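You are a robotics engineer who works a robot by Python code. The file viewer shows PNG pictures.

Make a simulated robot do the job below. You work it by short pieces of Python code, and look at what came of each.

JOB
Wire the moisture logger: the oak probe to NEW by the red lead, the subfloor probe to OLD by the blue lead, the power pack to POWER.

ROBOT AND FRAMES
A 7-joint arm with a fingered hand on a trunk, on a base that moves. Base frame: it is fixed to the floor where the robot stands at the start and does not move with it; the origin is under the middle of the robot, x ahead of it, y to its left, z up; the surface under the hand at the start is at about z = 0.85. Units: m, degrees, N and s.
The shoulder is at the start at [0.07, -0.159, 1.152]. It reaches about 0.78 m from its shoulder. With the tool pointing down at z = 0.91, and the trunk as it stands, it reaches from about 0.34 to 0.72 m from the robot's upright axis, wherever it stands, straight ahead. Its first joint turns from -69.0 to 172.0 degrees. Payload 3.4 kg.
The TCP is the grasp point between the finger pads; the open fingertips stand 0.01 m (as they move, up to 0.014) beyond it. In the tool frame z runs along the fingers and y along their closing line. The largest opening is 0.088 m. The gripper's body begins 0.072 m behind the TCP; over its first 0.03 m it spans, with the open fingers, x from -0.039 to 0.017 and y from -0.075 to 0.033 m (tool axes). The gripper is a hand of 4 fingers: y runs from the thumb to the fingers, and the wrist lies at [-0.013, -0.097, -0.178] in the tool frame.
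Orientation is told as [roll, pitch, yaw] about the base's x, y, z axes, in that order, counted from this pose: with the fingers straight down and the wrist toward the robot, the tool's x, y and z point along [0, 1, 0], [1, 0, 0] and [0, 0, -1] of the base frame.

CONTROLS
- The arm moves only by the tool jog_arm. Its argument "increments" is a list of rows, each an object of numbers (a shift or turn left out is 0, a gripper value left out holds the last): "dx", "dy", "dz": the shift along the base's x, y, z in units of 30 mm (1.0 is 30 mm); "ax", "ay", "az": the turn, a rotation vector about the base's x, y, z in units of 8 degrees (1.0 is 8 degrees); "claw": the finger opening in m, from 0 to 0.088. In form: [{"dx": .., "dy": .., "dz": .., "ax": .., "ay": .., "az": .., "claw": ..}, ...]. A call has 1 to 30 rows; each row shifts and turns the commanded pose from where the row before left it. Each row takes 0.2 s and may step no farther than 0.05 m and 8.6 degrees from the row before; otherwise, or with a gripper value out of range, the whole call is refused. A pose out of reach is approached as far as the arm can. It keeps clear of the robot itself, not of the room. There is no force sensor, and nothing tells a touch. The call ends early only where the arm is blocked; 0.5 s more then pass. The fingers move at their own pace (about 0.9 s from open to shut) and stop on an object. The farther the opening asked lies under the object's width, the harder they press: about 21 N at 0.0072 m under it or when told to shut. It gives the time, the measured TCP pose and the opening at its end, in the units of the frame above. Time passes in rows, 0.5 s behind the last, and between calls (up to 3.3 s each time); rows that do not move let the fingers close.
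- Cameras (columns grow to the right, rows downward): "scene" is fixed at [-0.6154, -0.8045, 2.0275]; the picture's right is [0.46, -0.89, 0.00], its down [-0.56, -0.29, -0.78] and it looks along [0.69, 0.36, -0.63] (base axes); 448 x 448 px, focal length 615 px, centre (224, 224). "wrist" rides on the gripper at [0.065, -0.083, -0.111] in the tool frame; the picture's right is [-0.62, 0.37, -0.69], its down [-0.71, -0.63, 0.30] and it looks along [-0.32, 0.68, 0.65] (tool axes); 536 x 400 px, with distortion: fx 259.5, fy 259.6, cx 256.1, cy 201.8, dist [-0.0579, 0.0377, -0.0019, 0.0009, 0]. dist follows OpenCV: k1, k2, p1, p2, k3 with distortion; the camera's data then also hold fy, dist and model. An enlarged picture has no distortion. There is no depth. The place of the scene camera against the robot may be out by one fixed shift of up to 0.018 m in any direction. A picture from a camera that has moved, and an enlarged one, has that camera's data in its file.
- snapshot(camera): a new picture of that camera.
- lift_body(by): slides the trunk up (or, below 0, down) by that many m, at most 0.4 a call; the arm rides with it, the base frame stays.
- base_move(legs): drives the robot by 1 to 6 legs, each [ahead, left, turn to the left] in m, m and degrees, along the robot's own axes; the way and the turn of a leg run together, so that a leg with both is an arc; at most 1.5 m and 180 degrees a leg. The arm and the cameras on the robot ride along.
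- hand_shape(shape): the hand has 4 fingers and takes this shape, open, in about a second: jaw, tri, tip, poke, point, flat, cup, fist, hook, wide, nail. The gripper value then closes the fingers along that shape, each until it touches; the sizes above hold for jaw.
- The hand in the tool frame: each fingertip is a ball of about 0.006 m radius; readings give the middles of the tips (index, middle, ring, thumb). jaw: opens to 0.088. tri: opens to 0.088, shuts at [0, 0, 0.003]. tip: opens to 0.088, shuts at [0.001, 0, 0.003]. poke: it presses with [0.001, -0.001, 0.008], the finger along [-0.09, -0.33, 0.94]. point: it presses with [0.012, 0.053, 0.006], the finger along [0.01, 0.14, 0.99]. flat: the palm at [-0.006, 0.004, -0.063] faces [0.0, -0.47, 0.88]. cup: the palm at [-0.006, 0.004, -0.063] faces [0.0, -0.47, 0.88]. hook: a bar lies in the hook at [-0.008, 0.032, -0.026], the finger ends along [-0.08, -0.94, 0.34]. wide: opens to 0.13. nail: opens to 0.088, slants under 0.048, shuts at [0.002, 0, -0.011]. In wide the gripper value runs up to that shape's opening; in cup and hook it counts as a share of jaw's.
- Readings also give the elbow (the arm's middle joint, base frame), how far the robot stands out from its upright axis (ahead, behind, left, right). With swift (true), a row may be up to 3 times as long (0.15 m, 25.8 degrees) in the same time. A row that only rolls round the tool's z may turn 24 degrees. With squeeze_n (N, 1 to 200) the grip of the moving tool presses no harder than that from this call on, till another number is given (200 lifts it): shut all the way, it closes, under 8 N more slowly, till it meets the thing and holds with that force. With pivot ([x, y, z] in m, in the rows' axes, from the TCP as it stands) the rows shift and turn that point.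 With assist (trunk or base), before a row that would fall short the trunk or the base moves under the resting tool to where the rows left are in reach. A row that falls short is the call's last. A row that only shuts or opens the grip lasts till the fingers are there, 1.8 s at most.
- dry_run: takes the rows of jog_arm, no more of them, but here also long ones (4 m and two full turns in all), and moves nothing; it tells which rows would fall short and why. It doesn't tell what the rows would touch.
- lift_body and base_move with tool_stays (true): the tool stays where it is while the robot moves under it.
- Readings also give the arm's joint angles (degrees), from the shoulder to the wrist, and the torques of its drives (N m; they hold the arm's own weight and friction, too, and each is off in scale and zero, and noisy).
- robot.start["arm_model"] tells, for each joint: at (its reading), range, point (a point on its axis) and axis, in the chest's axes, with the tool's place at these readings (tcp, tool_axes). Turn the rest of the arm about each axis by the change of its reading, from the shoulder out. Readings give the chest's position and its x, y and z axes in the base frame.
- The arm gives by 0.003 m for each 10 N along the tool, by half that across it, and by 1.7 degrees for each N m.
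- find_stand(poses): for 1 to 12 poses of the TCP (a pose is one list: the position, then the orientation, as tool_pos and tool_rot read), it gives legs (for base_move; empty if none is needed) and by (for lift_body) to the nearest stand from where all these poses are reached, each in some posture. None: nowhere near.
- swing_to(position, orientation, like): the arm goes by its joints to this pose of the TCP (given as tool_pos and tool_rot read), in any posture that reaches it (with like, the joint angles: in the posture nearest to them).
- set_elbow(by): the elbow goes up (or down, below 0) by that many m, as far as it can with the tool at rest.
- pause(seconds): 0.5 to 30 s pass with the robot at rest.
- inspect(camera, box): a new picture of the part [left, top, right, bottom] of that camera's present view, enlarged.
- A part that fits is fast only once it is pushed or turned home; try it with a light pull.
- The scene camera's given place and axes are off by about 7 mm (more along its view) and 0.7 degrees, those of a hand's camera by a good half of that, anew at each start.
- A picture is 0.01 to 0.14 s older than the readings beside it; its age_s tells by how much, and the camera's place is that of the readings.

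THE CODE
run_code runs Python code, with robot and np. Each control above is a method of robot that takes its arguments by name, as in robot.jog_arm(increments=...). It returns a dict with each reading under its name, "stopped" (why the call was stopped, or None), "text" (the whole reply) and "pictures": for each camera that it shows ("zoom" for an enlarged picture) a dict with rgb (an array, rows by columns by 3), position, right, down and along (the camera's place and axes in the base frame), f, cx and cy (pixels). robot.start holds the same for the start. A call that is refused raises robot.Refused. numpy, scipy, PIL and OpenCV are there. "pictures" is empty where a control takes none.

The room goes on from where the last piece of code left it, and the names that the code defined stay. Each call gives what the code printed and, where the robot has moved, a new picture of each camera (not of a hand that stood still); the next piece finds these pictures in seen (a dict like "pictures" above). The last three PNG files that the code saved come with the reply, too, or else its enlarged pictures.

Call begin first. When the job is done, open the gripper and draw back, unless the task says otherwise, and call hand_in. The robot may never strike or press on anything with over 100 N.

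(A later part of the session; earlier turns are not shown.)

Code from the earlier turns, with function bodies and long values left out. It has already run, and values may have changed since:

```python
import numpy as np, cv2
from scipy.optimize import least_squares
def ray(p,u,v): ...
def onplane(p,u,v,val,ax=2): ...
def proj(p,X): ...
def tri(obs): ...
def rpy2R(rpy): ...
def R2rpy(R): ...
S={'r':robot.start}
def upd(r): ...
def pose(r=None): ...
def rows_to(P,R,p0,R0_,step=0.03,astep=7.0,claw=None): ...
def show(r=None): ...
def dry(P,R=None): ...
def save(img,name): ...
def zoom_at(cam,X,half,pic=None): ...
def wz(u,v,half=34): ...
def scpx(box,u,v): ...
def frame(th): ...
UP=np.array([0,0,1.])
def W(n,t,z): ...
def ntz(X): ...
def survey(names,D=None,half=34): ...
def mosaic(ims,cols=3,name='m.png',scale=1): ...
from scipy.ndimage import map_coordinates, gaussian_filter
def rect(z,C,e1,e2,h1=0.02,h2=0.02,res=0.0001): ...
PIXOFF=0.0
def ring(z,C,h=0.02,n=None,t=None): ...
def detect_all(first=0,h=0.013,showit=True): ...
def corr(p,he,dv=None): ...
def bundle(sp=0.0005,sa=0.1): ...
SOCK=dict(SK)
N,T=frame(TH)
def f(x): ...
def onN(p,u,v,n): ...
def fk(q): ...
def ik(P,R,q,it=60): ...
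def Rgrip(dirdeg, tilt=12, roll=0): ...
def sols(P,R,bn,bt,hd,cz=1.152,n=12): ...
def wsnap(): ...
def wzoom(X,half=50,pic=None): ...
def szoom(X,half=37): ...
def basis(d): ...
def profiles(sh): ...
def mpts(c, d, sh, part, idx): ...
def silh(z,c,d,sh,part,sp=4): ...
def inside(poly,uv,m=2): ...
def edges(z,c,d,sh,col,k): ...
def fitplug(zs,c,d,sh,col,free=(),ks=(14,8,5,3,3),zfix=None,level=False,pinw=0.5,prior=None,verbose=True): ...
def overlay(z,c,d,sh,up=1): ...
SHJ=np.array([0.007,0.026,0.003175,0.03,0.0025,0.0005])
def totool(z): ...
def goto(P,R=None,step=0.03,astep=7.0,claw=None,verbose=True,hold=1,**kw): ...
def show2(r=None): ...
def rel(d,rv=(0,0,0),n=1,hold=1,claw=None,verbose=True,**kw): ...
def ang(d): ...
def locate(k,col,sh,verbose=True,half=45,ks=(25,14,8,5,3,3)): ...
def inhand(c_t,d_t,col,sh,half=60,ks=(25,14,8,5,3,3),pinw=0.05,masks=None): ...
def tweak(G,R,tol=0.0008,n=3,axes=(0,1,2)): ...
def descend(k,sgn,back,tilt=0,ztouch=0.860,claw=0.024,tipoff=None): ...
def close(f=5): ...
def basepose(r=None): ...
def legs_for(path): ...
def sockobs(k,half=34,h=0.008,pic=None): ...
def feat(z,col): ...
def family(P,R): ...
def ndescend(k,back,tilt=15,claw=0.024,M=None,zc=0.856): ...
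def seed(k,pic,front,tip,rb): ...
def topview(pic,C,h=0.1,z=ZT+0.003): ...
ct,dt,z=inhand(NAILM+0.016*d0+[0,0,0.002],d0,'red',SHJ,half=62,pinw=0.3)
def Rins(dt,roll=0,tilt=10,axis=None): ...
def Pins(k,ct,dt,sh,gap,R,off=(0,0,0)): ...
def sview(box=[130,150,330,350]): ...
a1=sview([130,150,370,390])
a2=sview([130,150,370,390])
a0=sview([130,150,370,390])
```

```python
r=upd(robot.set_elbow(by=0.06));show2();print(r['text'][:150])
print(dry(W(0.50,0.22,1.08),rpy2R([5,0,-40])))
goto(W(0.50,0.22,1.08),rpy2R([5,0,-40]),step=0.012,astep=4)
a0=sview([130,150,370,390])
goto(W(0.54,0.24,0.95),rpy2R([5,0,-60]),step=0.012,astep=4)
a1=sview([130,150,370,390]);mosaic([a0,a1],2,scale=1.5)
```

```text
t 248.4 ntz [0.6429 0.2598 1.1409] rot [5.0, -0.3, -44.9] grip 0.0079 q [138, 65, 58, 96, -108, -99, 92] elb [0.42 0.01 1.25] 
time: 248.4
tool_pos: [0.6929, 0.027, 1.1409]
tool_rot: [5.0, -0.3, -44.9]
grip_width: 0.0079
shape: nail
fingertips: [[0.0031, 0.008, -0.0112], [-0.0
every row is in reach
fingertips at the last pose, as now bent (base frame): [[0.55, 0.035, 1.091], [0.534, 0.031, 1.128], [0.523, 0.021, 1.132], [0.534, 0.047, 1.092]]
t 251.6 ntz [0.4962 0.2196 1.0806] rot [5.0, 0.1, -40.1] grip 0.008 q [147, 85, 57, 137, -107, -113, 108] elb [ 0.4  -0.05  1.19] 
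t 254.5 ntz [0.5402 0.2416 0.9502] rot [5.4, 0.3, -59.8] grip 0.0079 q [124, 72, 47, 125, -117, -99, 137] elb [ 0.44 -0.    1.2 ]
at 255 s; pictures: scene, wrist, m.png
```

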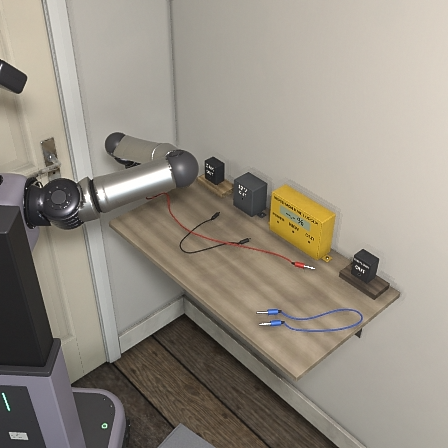

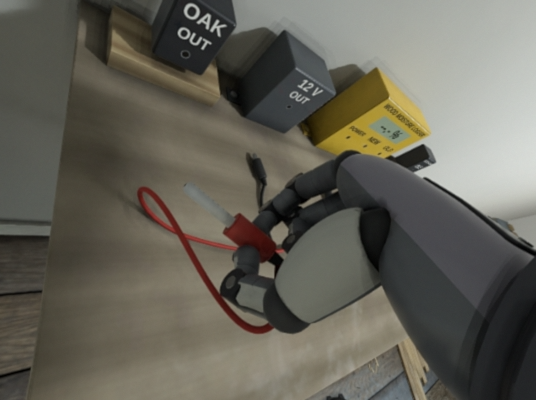

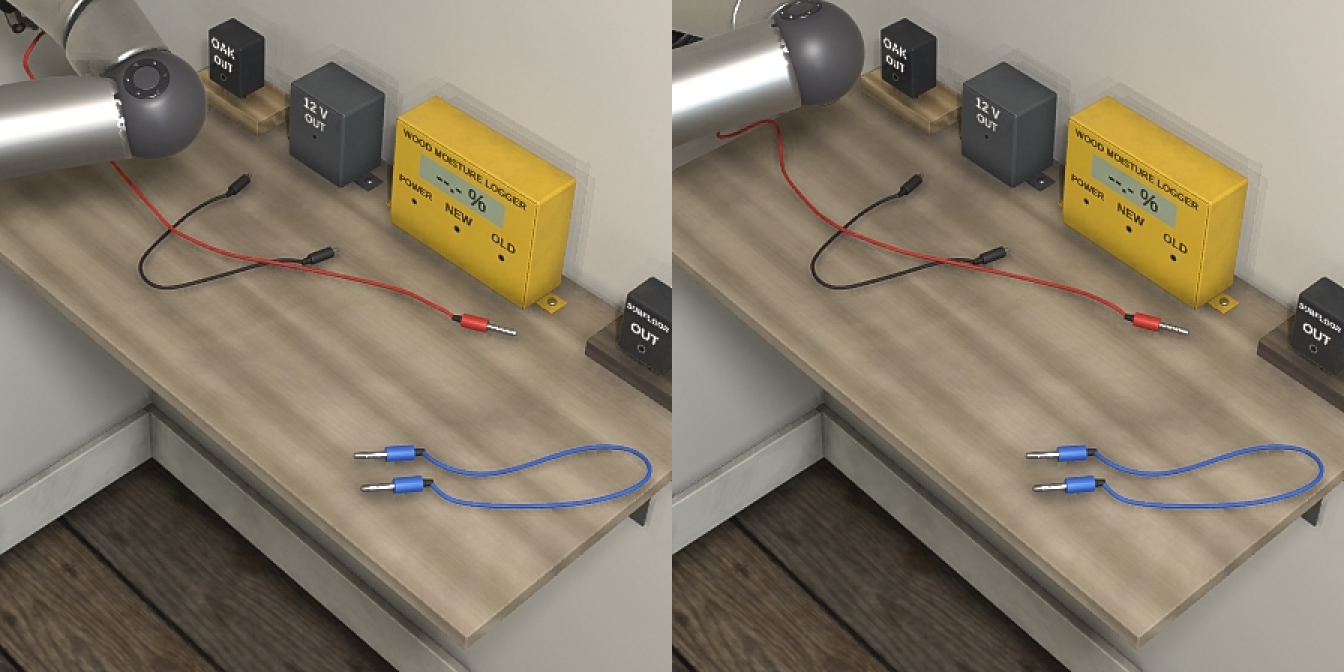

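```python
ct,dt,z=inhand(ct,dt,'red',SHJ,half=62,pinw=0.3)
Ri=Rins(dt);G=Pins('oak',ct,dt,SHJ,0.03,Ri);print(R2rpy(Ri),ntz(G))
goto(W(0.63,0.238,0.915),rpy2R([8,0,-90]),step=0.012,astep=4)
print(dry(G,Ri))
goto(G,Ri,step=0.01,astep=4)
ct,dt,z=inhand(ct,dt,'red',SHJ,half=62,pinw=0.3)
zo=sockobs('oak');zs_=szoom(SOCK['oak']-N*0.02)
p,R=pose()
mosaic([overlay(z,ct,dt,SHJ),zo['rgb'] if zo else z['rgb'],overlay(zs_,p+R@ct,R@dt,SHJ)],3,scale=1.2)
```

```text
rms 0.42 n 216
in hand c [15.7067 -1.3247 -8.5977] d [ 0.9884 -0.0335  0.148 ] tip [45.3591 -2.331  -4.1567]
[   8.5185   -0.0249 -111.6897] [0.6684 0.2383 0.8907]
t 257.0 ntz [0.6314 0.2381 0.9137] rot [7.7, -0.5, -90.1] grip 0.0079 q [112, 57, 48, 92, -105, -94, 151] elb [0.45 0.07 1.2 ] 
every row is in reach
fingertips at the last pose, as now bent (base frame): [[0.707, -0.011, 0.902], [0.697, 0.004, 0.938], [0.684, 0.012, 0.942], [0.714, 0.008, 0.903]]
t 259.2 ntz [0.6671 0.2386 0.891 ] rot [8.4, 0.3, -111.8] grip 0.0079 q [101, 47, 52, 67, -94, -96, 157] elb [0.46 0.12 1.18] 
rms 0.44 n 202
in hand c [15.462   0.2803 -8.8472] d [ 0.9908 -0.1088  0.0801] tip [45.1869 -2.9833 -6.4431]
at 259 s; pictures: scene, wrist, m.png
```

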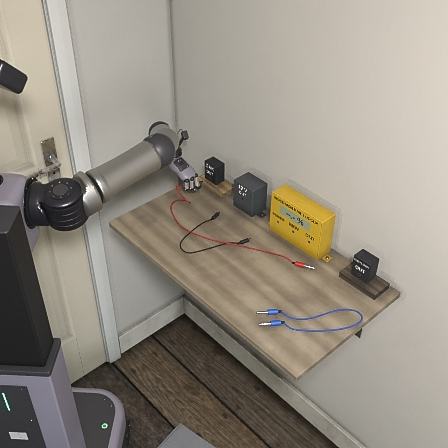

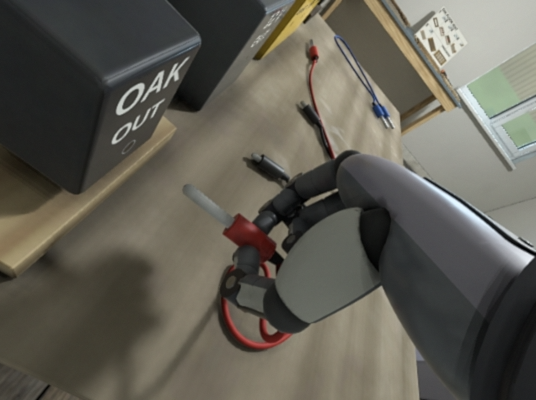

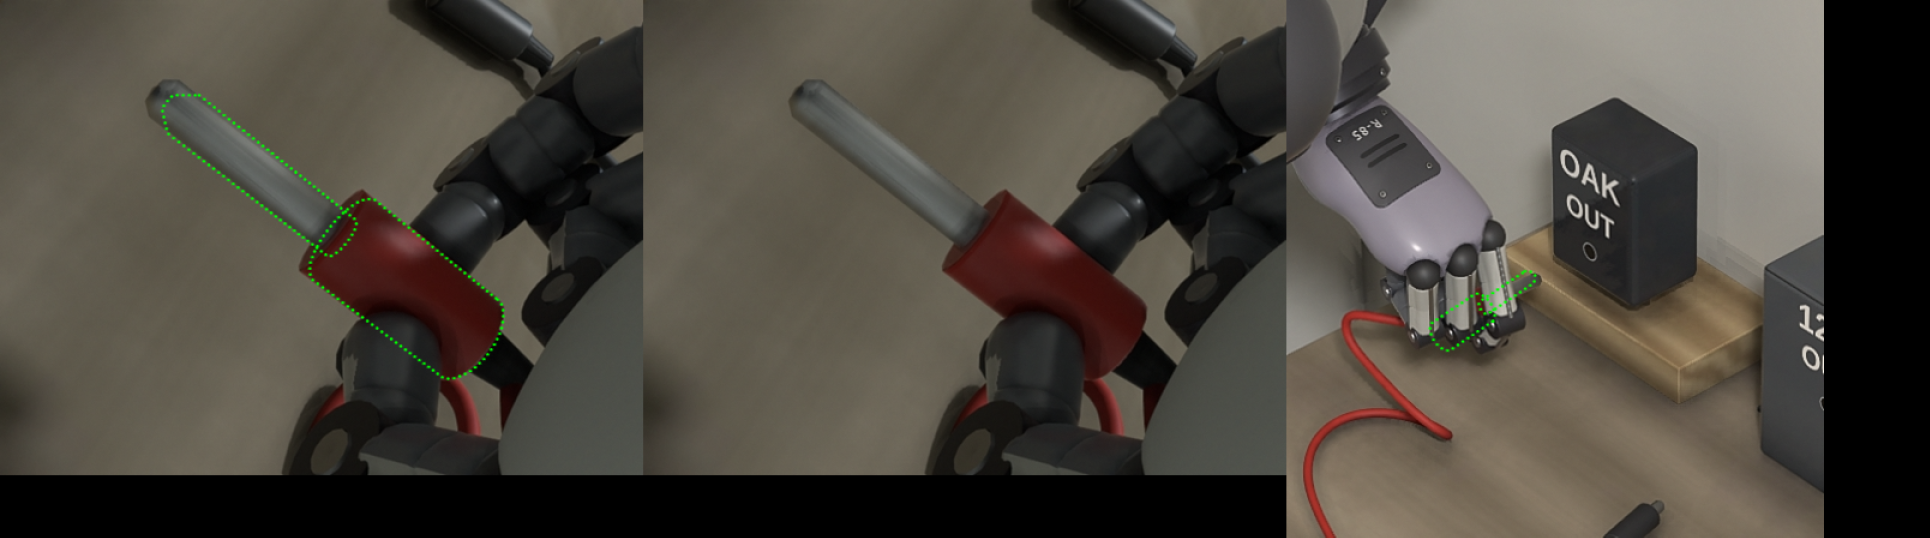

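```python
def edges(z,c,d,sh,col,k):
    out=[];B=silh(z,c,d,sh,'body',3);Pn=silh(z,c,d,sh,'pin',2.5);H,Wd=z['rgb'].shape[:2]
    for part,(idx,uv,nr,poly),other in [('body',B,Pn[3]),('pin',Pn,B[3])]:
        ok=~inside(other,uv,4)&(uv[:,0]>k+2)&(uv[:,0]<Wd-k-3)&(uv[:,1]>k+2)&(uv[:,1]<H-k-3)
        for mk in z.get('mask',[]): ok&=~inside(np.array(mk),uv,0)
        idx,uv,nr=idx[ok],uv[ok],nr[ok]
        if not len(uv): continue
        s=np.arange(-k,k+0.01,0.25);Q=uv[:,None]+s[None,:,None]*nr[:,None]
        def G(name): return -np.gradient(map_coordinates(feat(z,name),[Q[...,1]-PIXOFF,Q[...,0]-PIXOFF],order=1),axis=1)*4
        if part=='body': g=G(col) if col!='blk' else np.maximum(G('blk'),-G('lum'))
        else: g=np.maximum(G('blk'),0)+(0.7*np.abs(G('lum')) if k<=5 else 0)
        g=g*np.exp(-(s/k)**2/2*0.8)
        j=g.argmax(1);gm=g.max(1);good=(gm>(0.04 if part=='body' else 0.03))&(j>0)&(j<len(s)-1)
        out.append((part,idx[good],Q[np.arange(len(j)),j][good],nr[good]))
    return out
def fitplug(zs,c,d,sh,col,free=(),ks=(14,8,5,3,3),zfix=None,level=False,pinw=0.5,prior=None,verbose=True):
    c=np.array(c,float);d=np.array(d,float);sh=np.array(sh,float);free=list(free)
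    for it,k in enumerate(ks):
        E=[(z,edges(z,c,d,sh,col,k)) for z in zs];d0,e1,e2=basis(d)
        def un(x):
            s2=sh.copy();s2[free]+=x[5:];dd=d0+x[3]*e1*30+x[4]*e2*30;return c+x[:3],dd/np.linalg.norm(dd),s2
        def f(x):
            c2,d2,s2=un(x);r=[]
            for z,es in E:
                for part,idx,q,nr in es:
                    if len(idx): r.append(((proj(z,mpts(c2,d2,s2,part,idx))-q)*nr).sum(1)*(1 if part=='body' else pinw))
            r=np.concatenate(r);a=max(k/3,0.8); r=np.sign(r)*np.sqrt(2*a**2*np.log1p((r/a)**2/2))
            ex=list(x[:3]/0.004)+list(x[3:]/0.002)
            if zfix is not None: ex.append((c2[2]-zfix)/0.00002)
            if level: ex.append(d2[2]/0.001)
            if prior is not None: ex+=list(prior(c2,d2))
            return np.r_[r,ex]
        s=least_squares(f,np.zeros(5+len(free)),x_scale=1e-3,max_nfev=15);c,d,sh=un(s.x)
    fitplug.score=float(np.sum(np.exp(-s.fun**2/2/0.7**2)))
    if verbose: print('rms',np.sqrt(np.mean(s.fun**2)).round(2),'n',len(s.fun),'score',round(fitplug.score))
    return c,d,sh
def multifit(z,c,d,sh,col,pinw=0.7,n=6,prior=None,ks=(20,12,8,5,3,3),sp=0.0015,free=()):
    best=None;g=np.random.default_rng(1);res=[]
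    for i in range(n):
        c0=np.array(c)+(g.normal(0,sp,3) if i else 0);d0=np.array(d)+(g.normal(0,0.03,3) if i else 0);d0/=np.linalg.norm(d0)
        try: c2,d2,s2=fitplug([z],c0,d0,sh,col,ks=ks,pinw=pinw,verbose=False,prior=prior,free=free)
        except Exception as e: continue
        res.append((fitplug.score,c2,d2,s2))
    res.sort(key=lambda x:-x[0]);multifit.res=res
    return res[0][1],res[0][2]
def inhand(c_t,d_t,col,sh,half=60,n=6,masks=None,verbose=True,**kw):
    p,R=pose();z=totool(wzoom(p+R@(np.array(c_t)+(sh[3]-sh[1])/2*np.array(d_t)),half))
    if masks: z['mask']=[proj(z,np.array(m)) for m in masks]
    c2,d2=multifit(z,c_t,d_t,sh,col,n=n,**kw)
    for s_,c3,d3,_ in multifit.res[:3 if verbose else 1]: print('in hand',round(s_),'c',(c3*1000).round(1),'d',d3.round(3),'tip',((c3+d3*sh[3])*1000).round(1))
    return c2,d2,z
import time;t0=time.time()
ct,dt,z=inhand(ct,dt,'red',SHJ,half=56);print(time.time()-t0)
ct,dt,z=inhand(ct,dt,'red',SHJ,half=52)
zo=wzoom(SOCK['oak'],34);P_,s_,r0,im=ring(zo,SOCK['oak'],0.008);print(s_,r0,ntz(P_-SOCK['oak'])*1000)
mosaic([overlay(z,ct,dt,SHJ,2),np.vstack([zo['rgb'],cv2.resize(im,(536,396))])],2,scale=0.9)
```

```text
in hand 218 c [17.5 -0.2 -9.2] d [ 0.977 -0.004  0.213] tip [46.8 -0.4 -2.8]
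in hand 217 c [17.5 -0.3 -9.2] d [ 0.977 -0.005  0.213] tip [46.8 -0.4 -2.8]
in hand 214 c [17.5 -0.3 -9.2] d [ 0.977 -0.003  0.213] tip [46.8 -0.4 -2.8]
4.358004093170166
in hand 252 c [17.6 -0.5 -9.5] d [ 0.979 -0.012  0.205] tip [47.  -0.9 -3.3]
in hand 252 c [17.6 -0.5 -9.5] d [ 0.978 -0.01   0.207] tip [47.  -0.8 -3.3]
in hand 252 c [17.6 -0.5 -9.4] d [ 0.979 -0.013  0.204] tip [47.  -0.9 -3.3]
0.5376698779451548 33.0 [0.     5.2667 5.2883]
at 259 s; pictures: m.png
```

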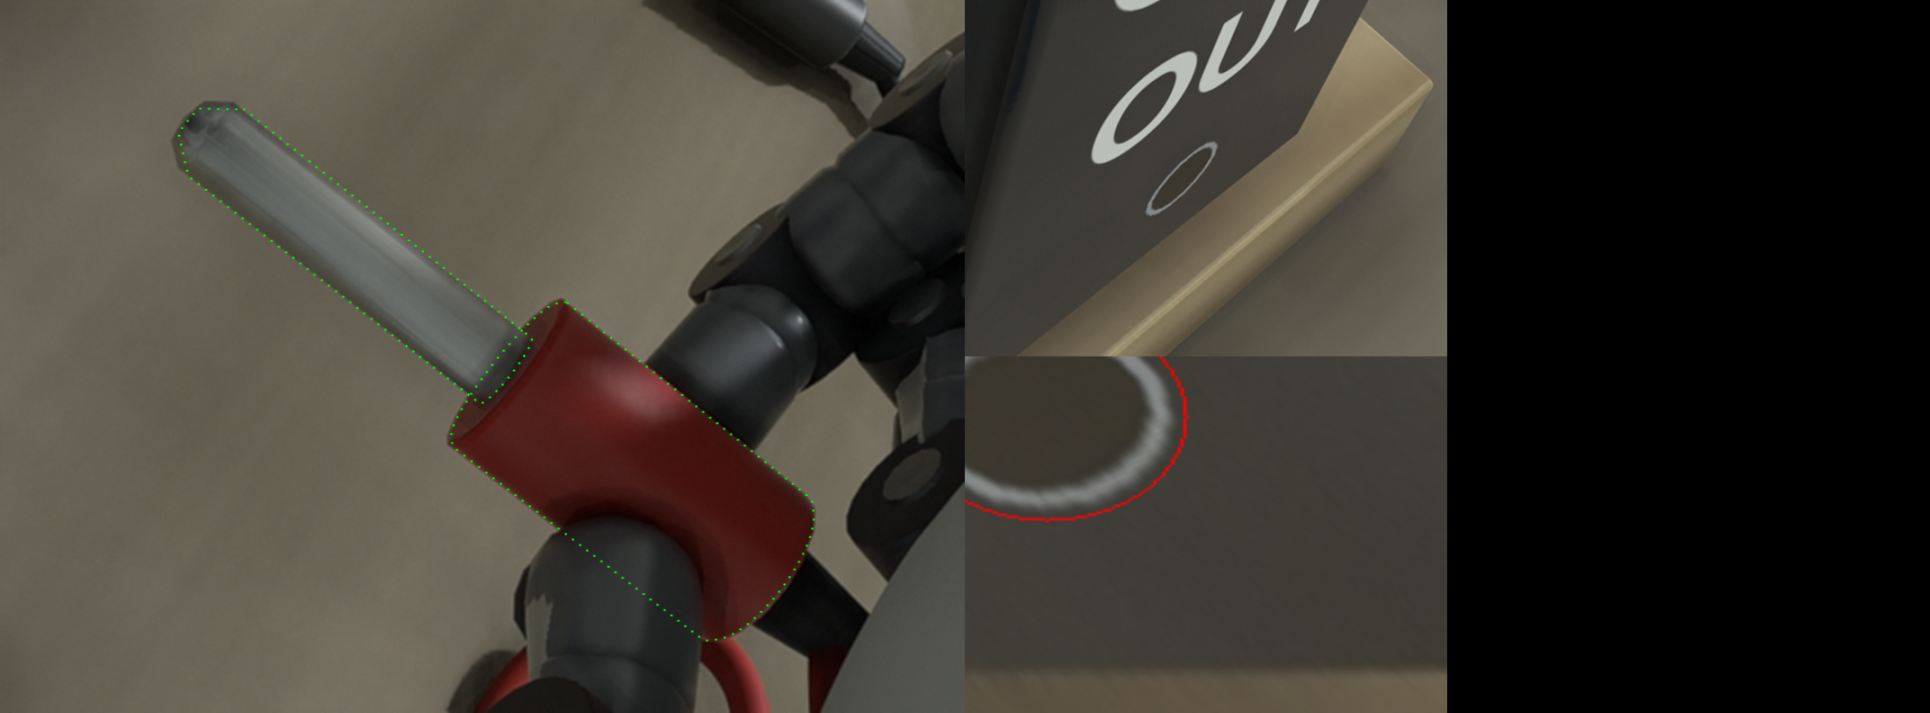

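```python
CHF=0.9
c2,d2,s2=fitplug([z],ct,dt,SHJ,'red',free=[4],ks=(5,3,3),pinw=0.7);print(c2*1000,d2,s2*1000)
SHJ[4]=0.0019
ct,dt=multifit(z,ct,dt,SHJ,'red',n=3);print(ct*1000,dt)
Ri=Rins(dt);G=Pins('oak',ct,dt,SHJ,0.007,Ri);print(R2rpy(Ri),ntz(G))
goto(G,Ri,step=0.005,astep=2);tweak(G,Ri,n=2)
def crop(z,uv,h=50,up=8):
    M=np.array([[1/up,0,uv[0]-h],[0,1/up,uv[1]-h]],float)
    return cv2.warpAffine(z['rgb'],M,(2*h*up,2*h*up),flags=cv2.INTER_CUBIC|cv2.WARP_INVERSE_MAP),np.array(uv)-h,up
def stretch(im,g=0.7): 
    im=im.astype(float);lo,hi=np.percentile(im,[0.5,99.8]);return (np.clip((im-lo)/(hi-lo),0,1)**g*255).astype(np.uint8)
def look(k,ct,dt,sh):
    p,R=pose();tip=p+R@(ct+dt*sh[3]);mid=(tip+SOCK[k])/2
    zw=wzoom(mid,34);zs=szoom(mid)
    a,o1,u1=crop(zw,proj(zw,mid)[0],100,4);b,o2,u2=crop(zs,proj(zs,mid)[0],40,10)
    a=stretch(a);b=stretch(b)
    for im,z,o,u in [(a,zw,o1,u1),(b,zs,o2,u2)]:
        for X,col in [(tip,(0,255,0)),(SOCK[k],(255,0,255))]:
            q=(proj(z,X)[0]-o)*u;cv2.drawMarker(im,(int(round(q[0])),int(round(q[1]))),col,cv2.MARKER_CROSS,10,1)
    save(np.hstack([a,b]),'look.png');look.d=dict(zw=zw,zs=zs,o1=o1,u1=u1,o2=o2,u2=u2,tip=tip,k=k)
    print('model socket-tip mm',(ntz(SOCK[k]-tip)*1000).round(1))
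ct,dt,z=inhand(ct,dt,'red',SHJ,half=52,n=3)
look('oak',ct,dt,SHJ)
```

```text
rms 0.63 n 326 score 253
[17.6381 -0.5152 -9.4556] [ 0.9781 -0.0105  0.2077] [ 7.     26.      3.175  30.      2.1413  0.5   ]
[17.5545 -0.4121 -9.345 ] [ 0.9785 -0.0113  0.2059]
[  11.8854    0.0107 -110.4155] [0.6904 0.2389 0.8887]
t 260.7 ntz [0.6909 0.2357 0.889 ] rot [11.7, -0.3, -110.2] grip 0.0079 q [100, 45, 50, 63, -96, -92, 155] elb [0.46 0.13 1.17] 
t 262.2 ntz [0.6922 0.2396 0.8897] rot [12.0, 0.1, -110.7] grip 0.0079 q [100, 45, 50, 62, -96, -92, 155] elb [0.46 0.13 1.17] 
in hand 176 c [16.5  2.2 -5.2] d [0.957 0.058 0.283] tip [45.2  3.9  3.3]
in hand 174 c [16.6  2.  -5.4] d [0.959 0.054 0.278] tip [45.4  3.6  2.9]
in hand 173 c [16.6  2.1 -5.3] d [0.957 0.06  0.284] tip [45.3  3.9  3.2]
model socket-tip mm [5.6 4.2 5.6]
at 262 s; pictures: scene, wrist, look.png
```

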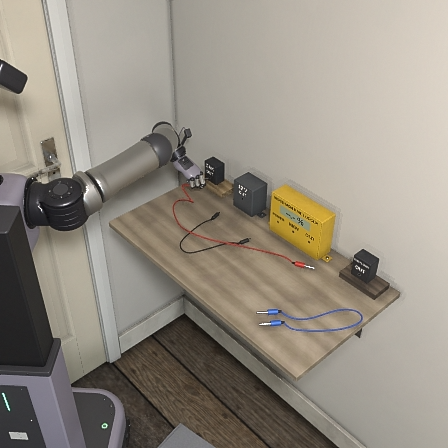

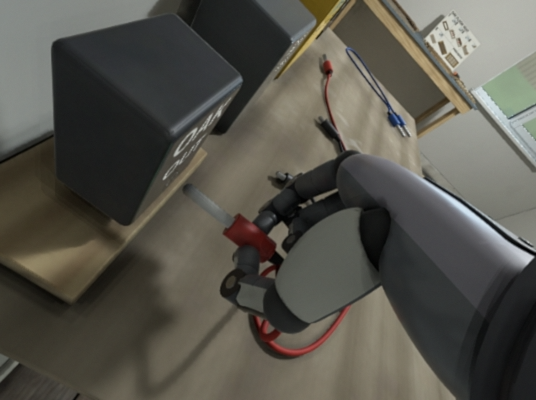

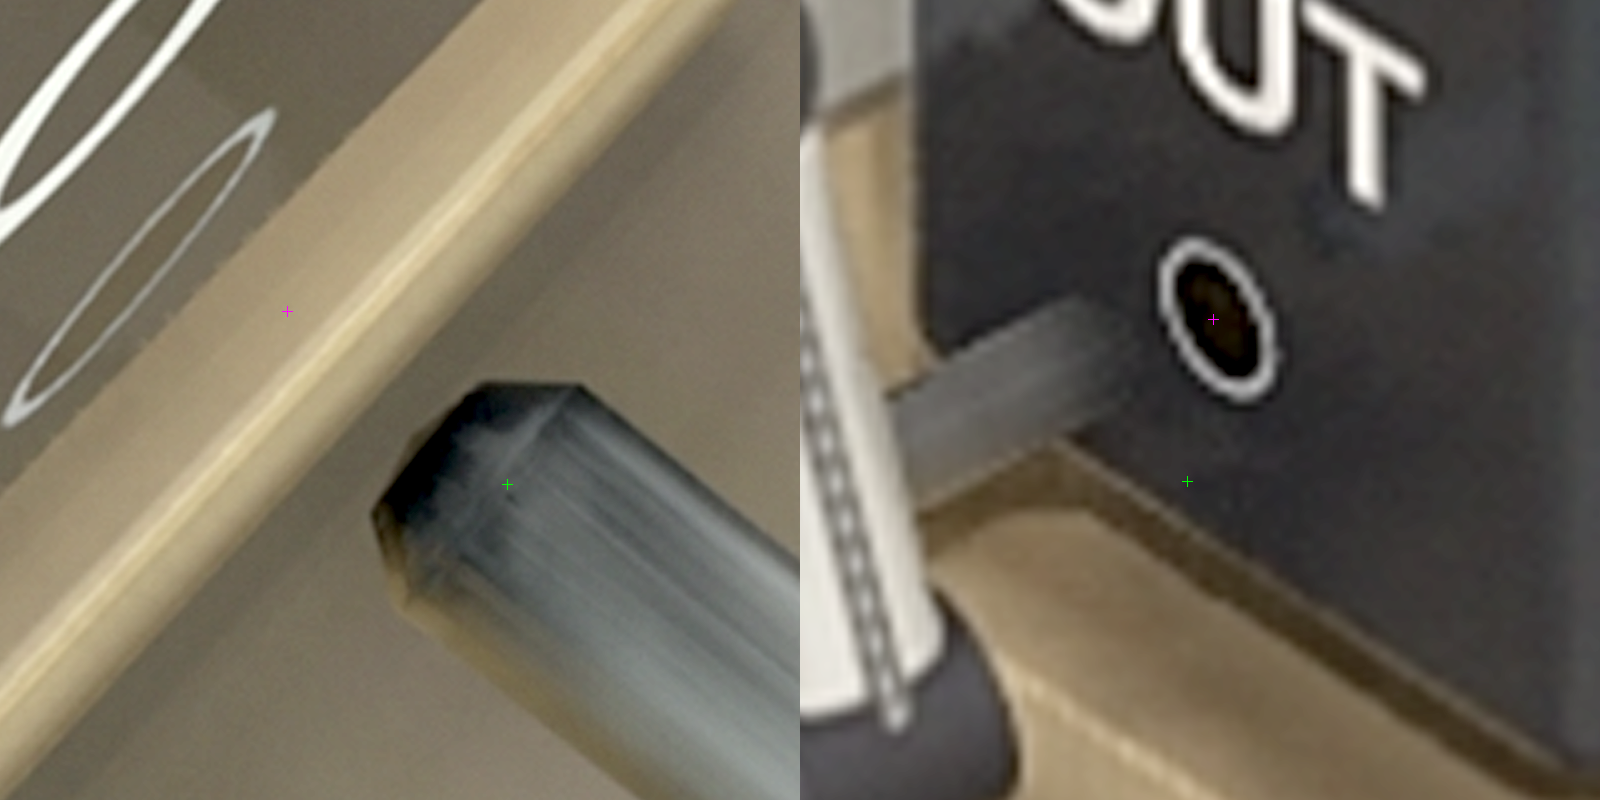

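```python
def lat(z,X):
    r_=X-z['position'];e=np.cross(r_,N);e/=np.linalg.norm(e)
    return e if e[2]>0 else -e
def look(k,back=0.030,front=0.008,hw=0.009,res=0.00004,g=0.7):
    X=SOCK[k];C=X-N*(back-front)/2;ims=[];E=[]
    zw=wzoom(C,36);zs=szoom(C)
    for z,nm in [(zw,'wrist'),(zs,'scene')]:
        e=lat(z,X);E.append(e)
        a=np.arange(-back,front,res);b=np.arange(hw,-hw,-res);A,B=np.meshgrid(a,b)
        uv=proj(z,(X+A[...,None]*N+B[...,None]*e).reshape(-1,3)).reshape(A.shape+(2,)).astype(np.float32)
        im=stretch(cv2.remap(z['rgb'],uv[...,0],uv[...,1],cv2.INTER_CUBIC),g)
        for mm in range(-int(hw*1000),int(hw*1000)+1):
            y=int(round((hw-mm/1000)/res))
            if 0<=y<im.shape[0]:
                im[y,::(6 if mm==0 else 25)]=(0,255,0) if mm==0 else (255,255,0)
                if mm%2==0: cv2.putText(im,str(mm),(2,y+4),0,0.4,(0,255,0),1)
        for mm in range(-int(back*1000)+2,int(front*1000),2):
            cv2.putText(im,str(mm),(int((mm/1000+back)/res)-8,12),0,0.4,(0,255,0),1)
        ims.append(im)
    save(np.vstack(ims),'look.png');look.E=np.array(E);look.zw=zw;look.zs=zs;look.geo=(back,hw,res,ims[0].shape[0]);look.k=k
    print('lateral axes ntz',ntz(look.E).round(2).tolist(),'px per mm',0.001/res,'rows',ims[0].shape[0])
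def solve(aw,as_):
    # aw, as_: ring centre minus pin centre (mm, up in picture positive)
    M=np.array([[e@T,e@UP] for e in look.E]);x=np.linalg.solve(M,[aw,as_]);print('move t,z mm',x.round(2));return (T*x[0]+UP*x[1])/1000
ct,dt=np.array([0.01755,-0.0004,-0.00935]),np.array([0.9785,-0.0113,0.2059])
look('oak')
```

```text
lateral axes ntz [[-0.0, -0.8, 0.6], [0.0, 0.68, 0.73]] px per mm 25.0 rows 450
at 262 s; pictures: look.png
```

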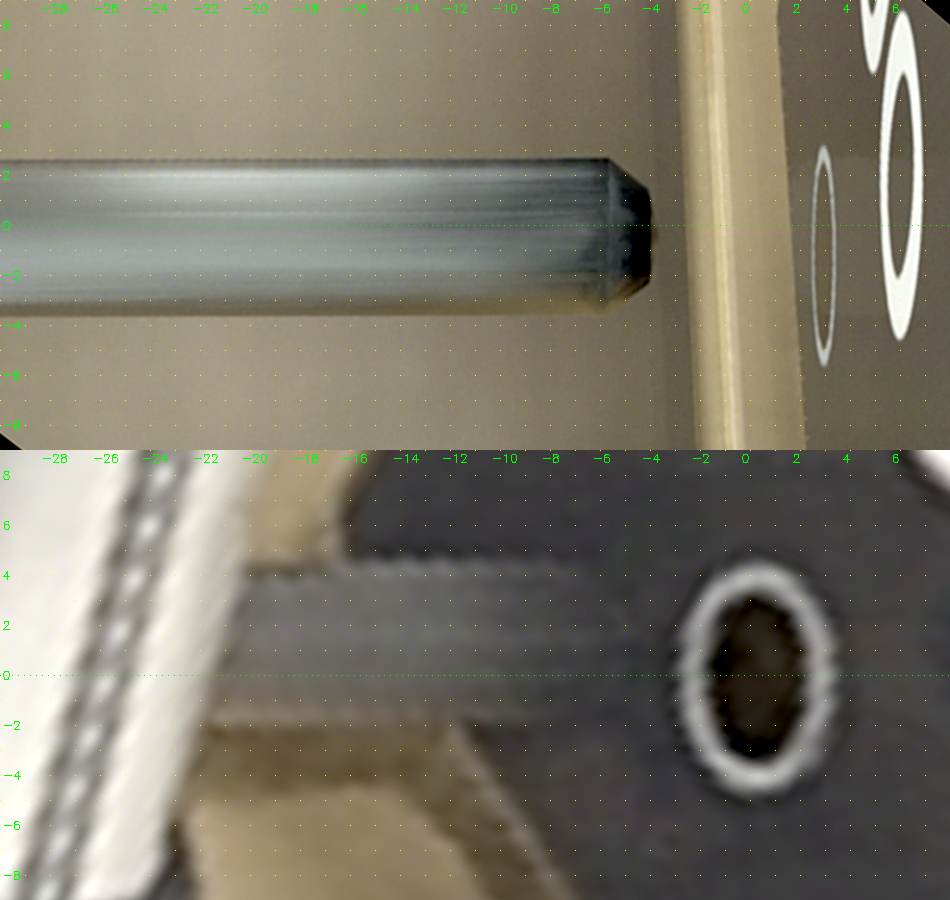

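```python
dv=solve(-0.76,-1.4)
p0=pose()[0];rel(dv+N*0.003,n=2,hold=2);print((ntz(pose()[0]-p0)*1000).round(1))
look('oak')
```

```text
move t,z mm [-0.28 -1.65]
t 263.0 ntz [0.695  0.2393 0.8871] rot [11.9, 0.1, -110.7] grip 0.0079 q [99, 44, 50, 61, -95, -92, 154] elb [0.46 0.13 1.17] 
[ 2.8 -0.4 -2.6]
lateral axes ntz [[-0.0, -0.79, 0.62], [0.0, 0.68, 0.73]] px per mm 25.0 rows 450
at 263 s; pictures: scene, wrist, look.png
```

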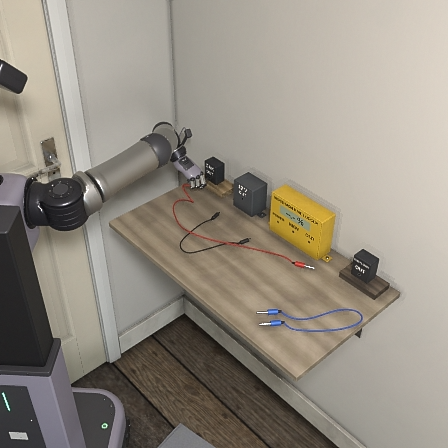

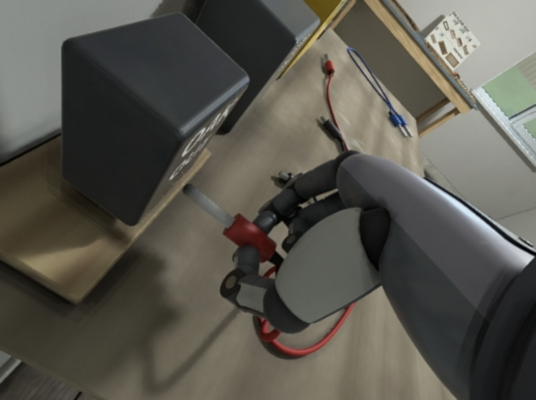

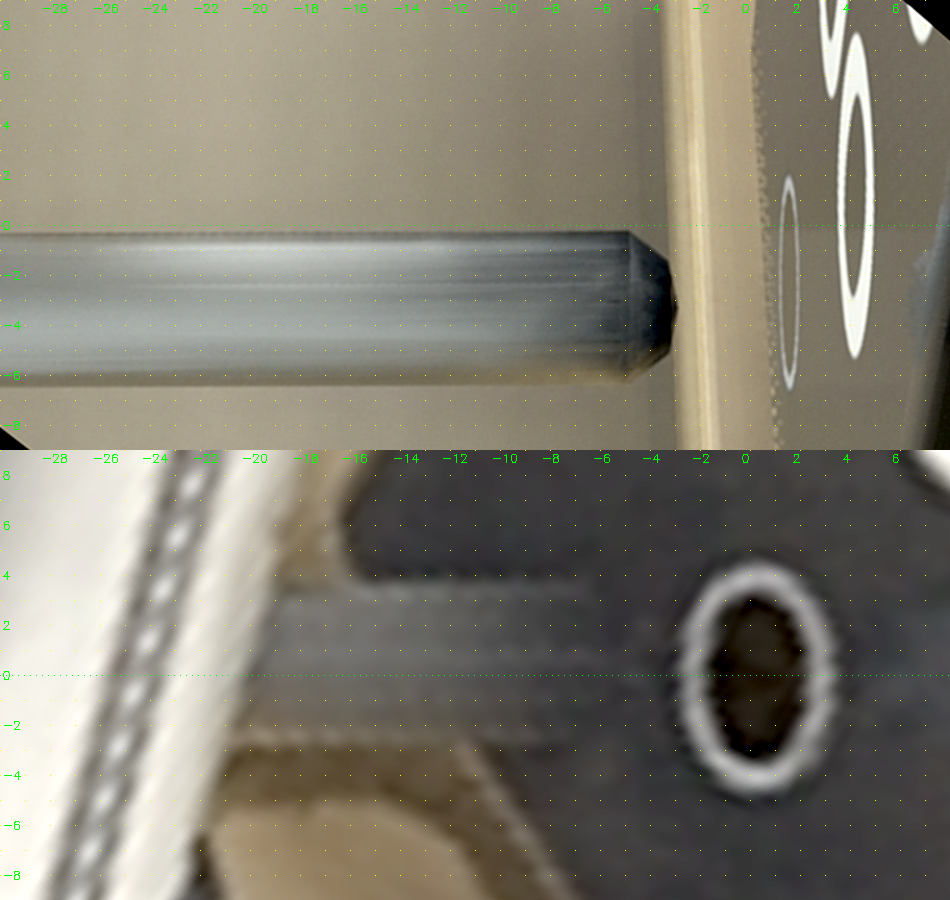

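```python
dv=solve(1.0,-0.65)
p0=pose()[0];rel(dv+N*0.0025,n=2,hold=2);print((ntz(pose()[0]-p0)*1000).round(1))
look('oak')
```

```text
move t,z mm [-1.14  0.17]
t 263.9 ntz [0.6955 0.2376 0.8867] rot [12.0, 0.1, -110.7] grip 0.0079 q [99, 44, 50, 60, -96, -92, 154] elb [0.46 0.14 1.17] 
[ 0.5 -1.6 -0.4]
lateral axes ntz [[-0.0, -0.8, 0.6], [0.0, 0.68, 0.73]] px per mm 25.0 rows 450
at 264 s; pictures: scene, wrist, look.png
```

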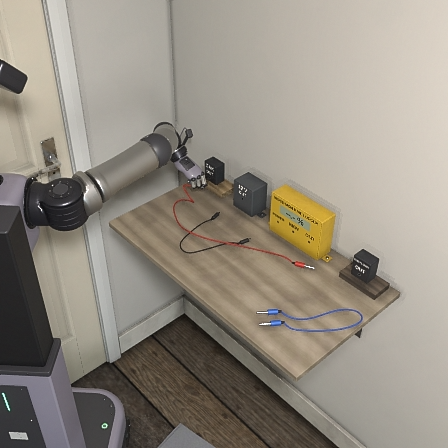

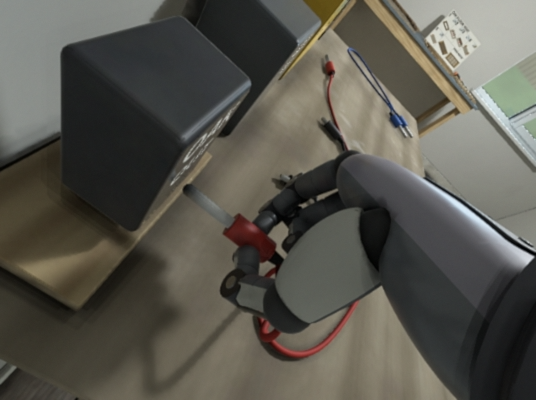

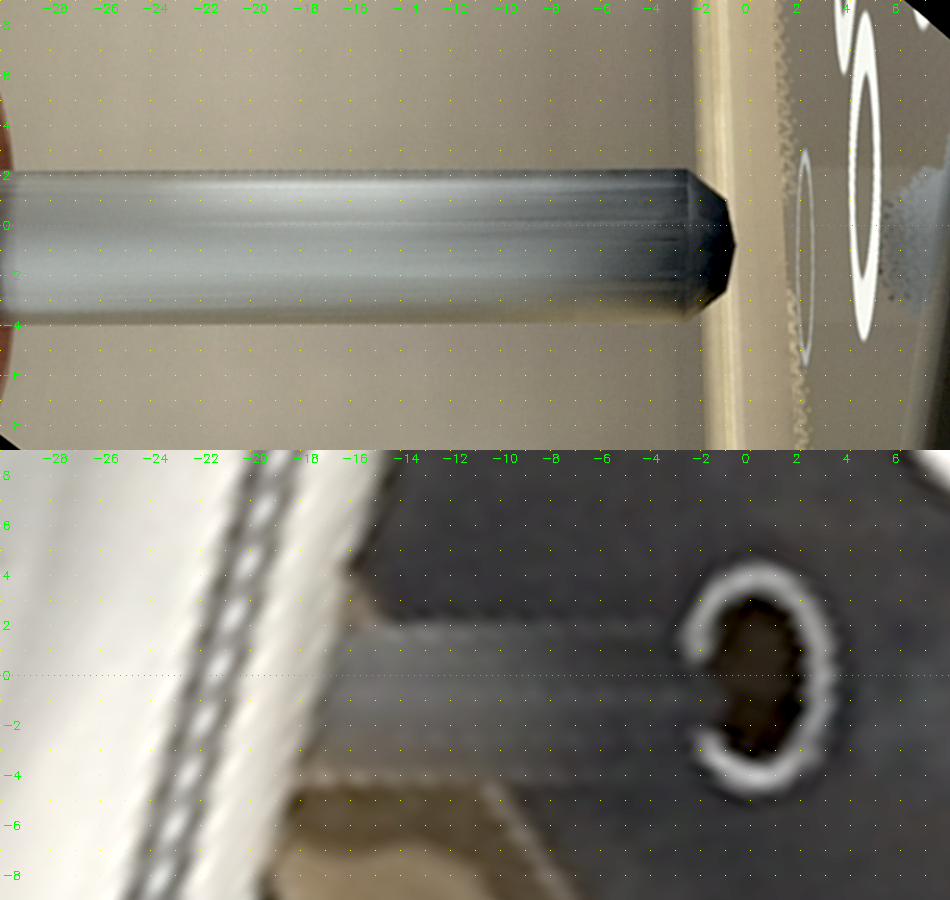

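```python
dv=solve(-0.5,1.0)
p0=pose()[0];rel(dv*0.7+N*0.0015,n=2,hold=2);print((ntz(pose()[0]-p0)*1000).round(1))
look('oak')
```

```text
move t,z mm [0.97 0.46]
t 264.8 ntz [0.6981 0.2391 0.8866] rot [12.0, 0.1, -110.7] grip 0.0079 q [99, 44, 50, 59, -95, -92, 154] elb [0.46 0.14 1.17] 
[ 2.6  1.5 -0.1]
lateral axes ntz [[0.0, -0.8, 0.6], [0.0, 0.68, 0.73]] px per mm 25.0 rows 450
at 265 s; pictures: scene, wrist, look.png
```

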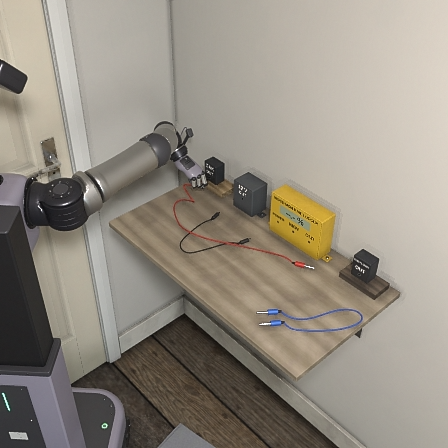

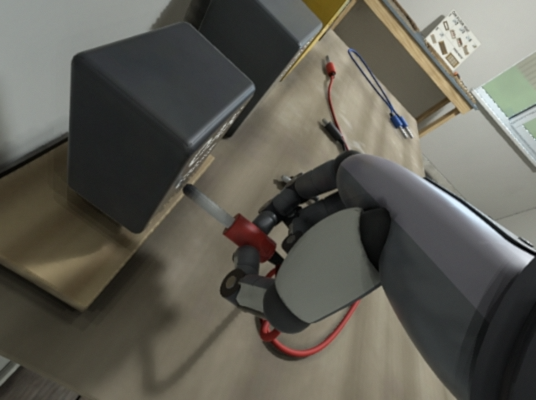

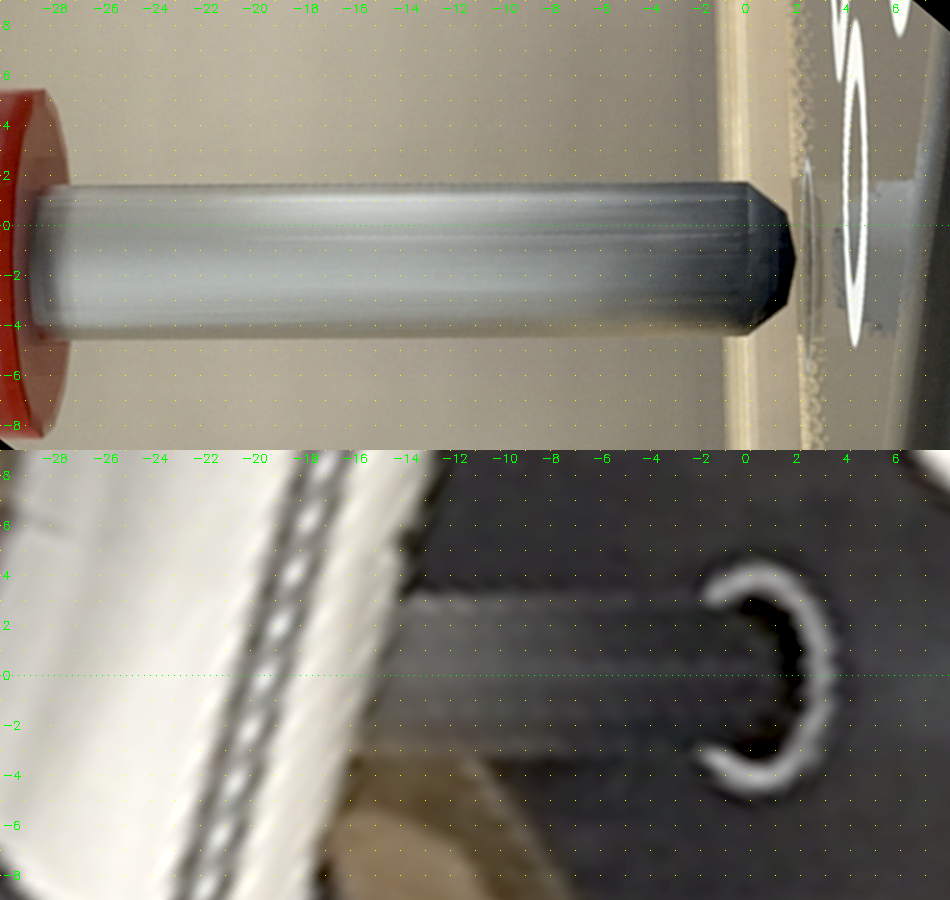

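```python
def push(mm,n=None,side=(0,0)):
    p0=pose()[0];r=rel(N*mm/1000+T*side[0]/1000+UP*side[1]/1000,n=n or max(1,int(abs(mm)/1.5)),hold=2)
    print('moved',(ntz(pose()[0]-p0)*1000).round(1),'tips',r['fingertips'][0],r['fingertips'][3],'tq',r['joint torques'])
print(S['r']['joint torques'],S['r']['fingertips'])
push(9)
look('oak',back=0.036,front=0.008,hw=0.01,res=0.00005)
```

```text
[12.56, -2.3, 3.15, -2.78, -0.38, -0.24, -0.05] [[0.0031, 0.008, -0.0112], [-0.0078, -0.0017, -0.0493], [-0.0213, -0.0044, -0.0547], [0.0016, -0.0116, -0.012]]
t 266.5 ntz [0.707  0.2386 0.8881] rot [11.9, 0.1, -110.7] grip 0.0079 q [98, 43, 50, 56, -95, -91, 151] elb [0.46 0.14 1.17] 
moved [ 8.9 -0.5  1.5] tips [0.0031, 0.008, -0.0112] [0.0016, -0.0116, -0.012] tq [12.4, -1.91, 3.09, -3.07, -0.35, -0.26, 0.0]
lateral axes ntz [[0.0, -0.8, 0.59], [0.0, 0.68, 0.73]] px per mm 20.0 rows 400
at 267 s; pictures: scene, wrist, look.png
```

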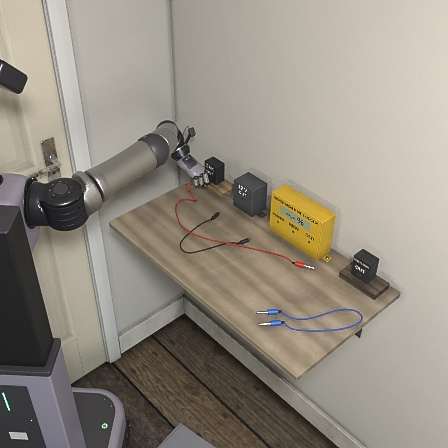

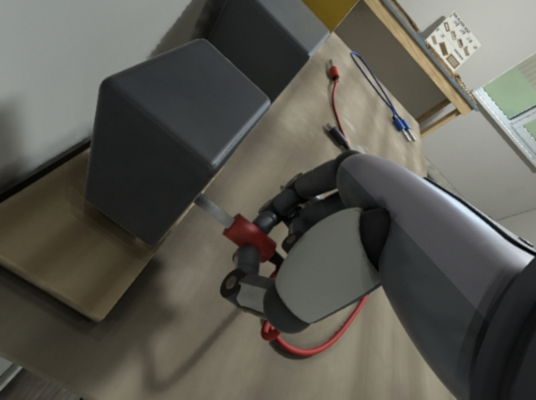

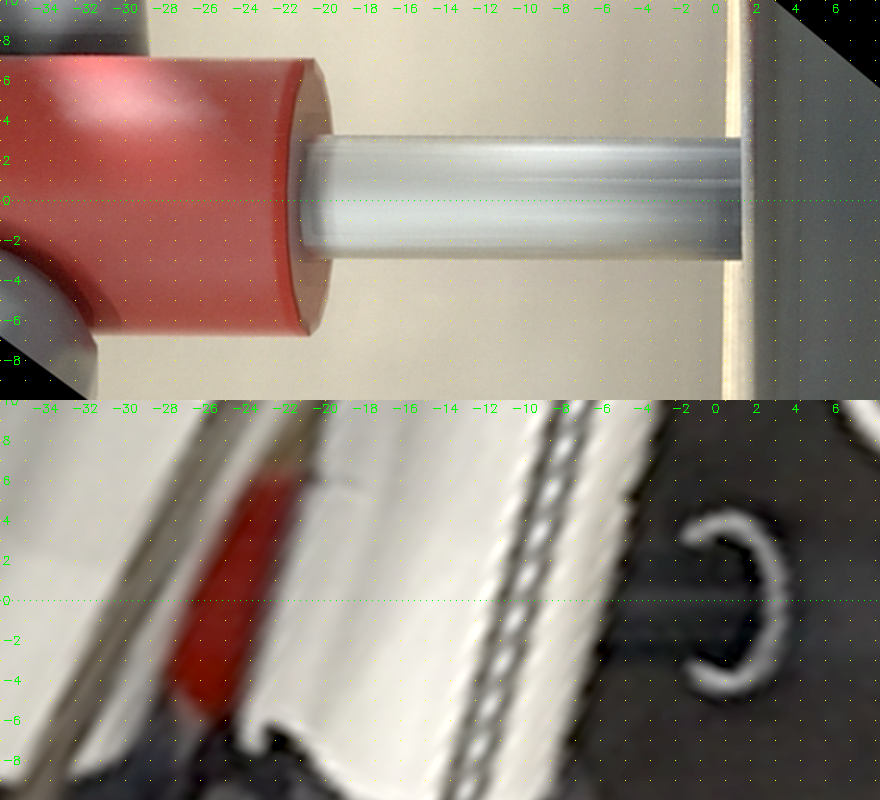

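```python
push(7,side=(0,-0.4));push(7)
push(4)
mosaic([wz(235,230,60)['rgb'],szoom(SOCK['oak']-N*0.02)['rgb']],2,scale=1.5)
```

```text
t 267.9 ntz [0.7116 0.2372 0.8863] rot [12.0, 0.1, -110.7] grip 0.0079 q [97, 42, 50, 52, -94, -90, 149] elb [0.46 0.15 1.17] 
moved [ 4.6 -1.3 -1.8] tips [0.0031, 0.008, -0.0112] [0.0008, -0.0124, -0.0121] tq [13.26, -1.02, 2.18, -4.22, -1.29, 0.55, 0.05]
t 269.2 ntz [0.718  0.2381 0.8881] rot [12.0, 0.1, -110.7] grip 0.008 q [96, 40, 51, 49, -94, -90, 148] elb [0.46 0.16 1.15] 
moved [6.4 0.8 1.8] tips [0.0028, 0.0088, -0.0106] [0.0008, -0.0124, -0.0121] tq [14.74, 0.03, 2.24, -3.85, -1.28, 0.58, 0.09]
t 270.1 ntz [0.7215 0.2376 0.8873] rot [12.0, 0.1, -110.8] grip 0.008 q [95, 40, 51, 47, -93, -90, 146] elb [0.46 0.16 1.16] 
moved [ 3.6 -0.4 -0.8] tips [0.0028, 0.0088, -0.0106] [0.0008, -0.0124, -0.0121] tq [14.67, -0.16, 1.9, -5.18, -1.93, 1.13, 0.19]
at 270 s; pictures: scene, wrist, m.png
```

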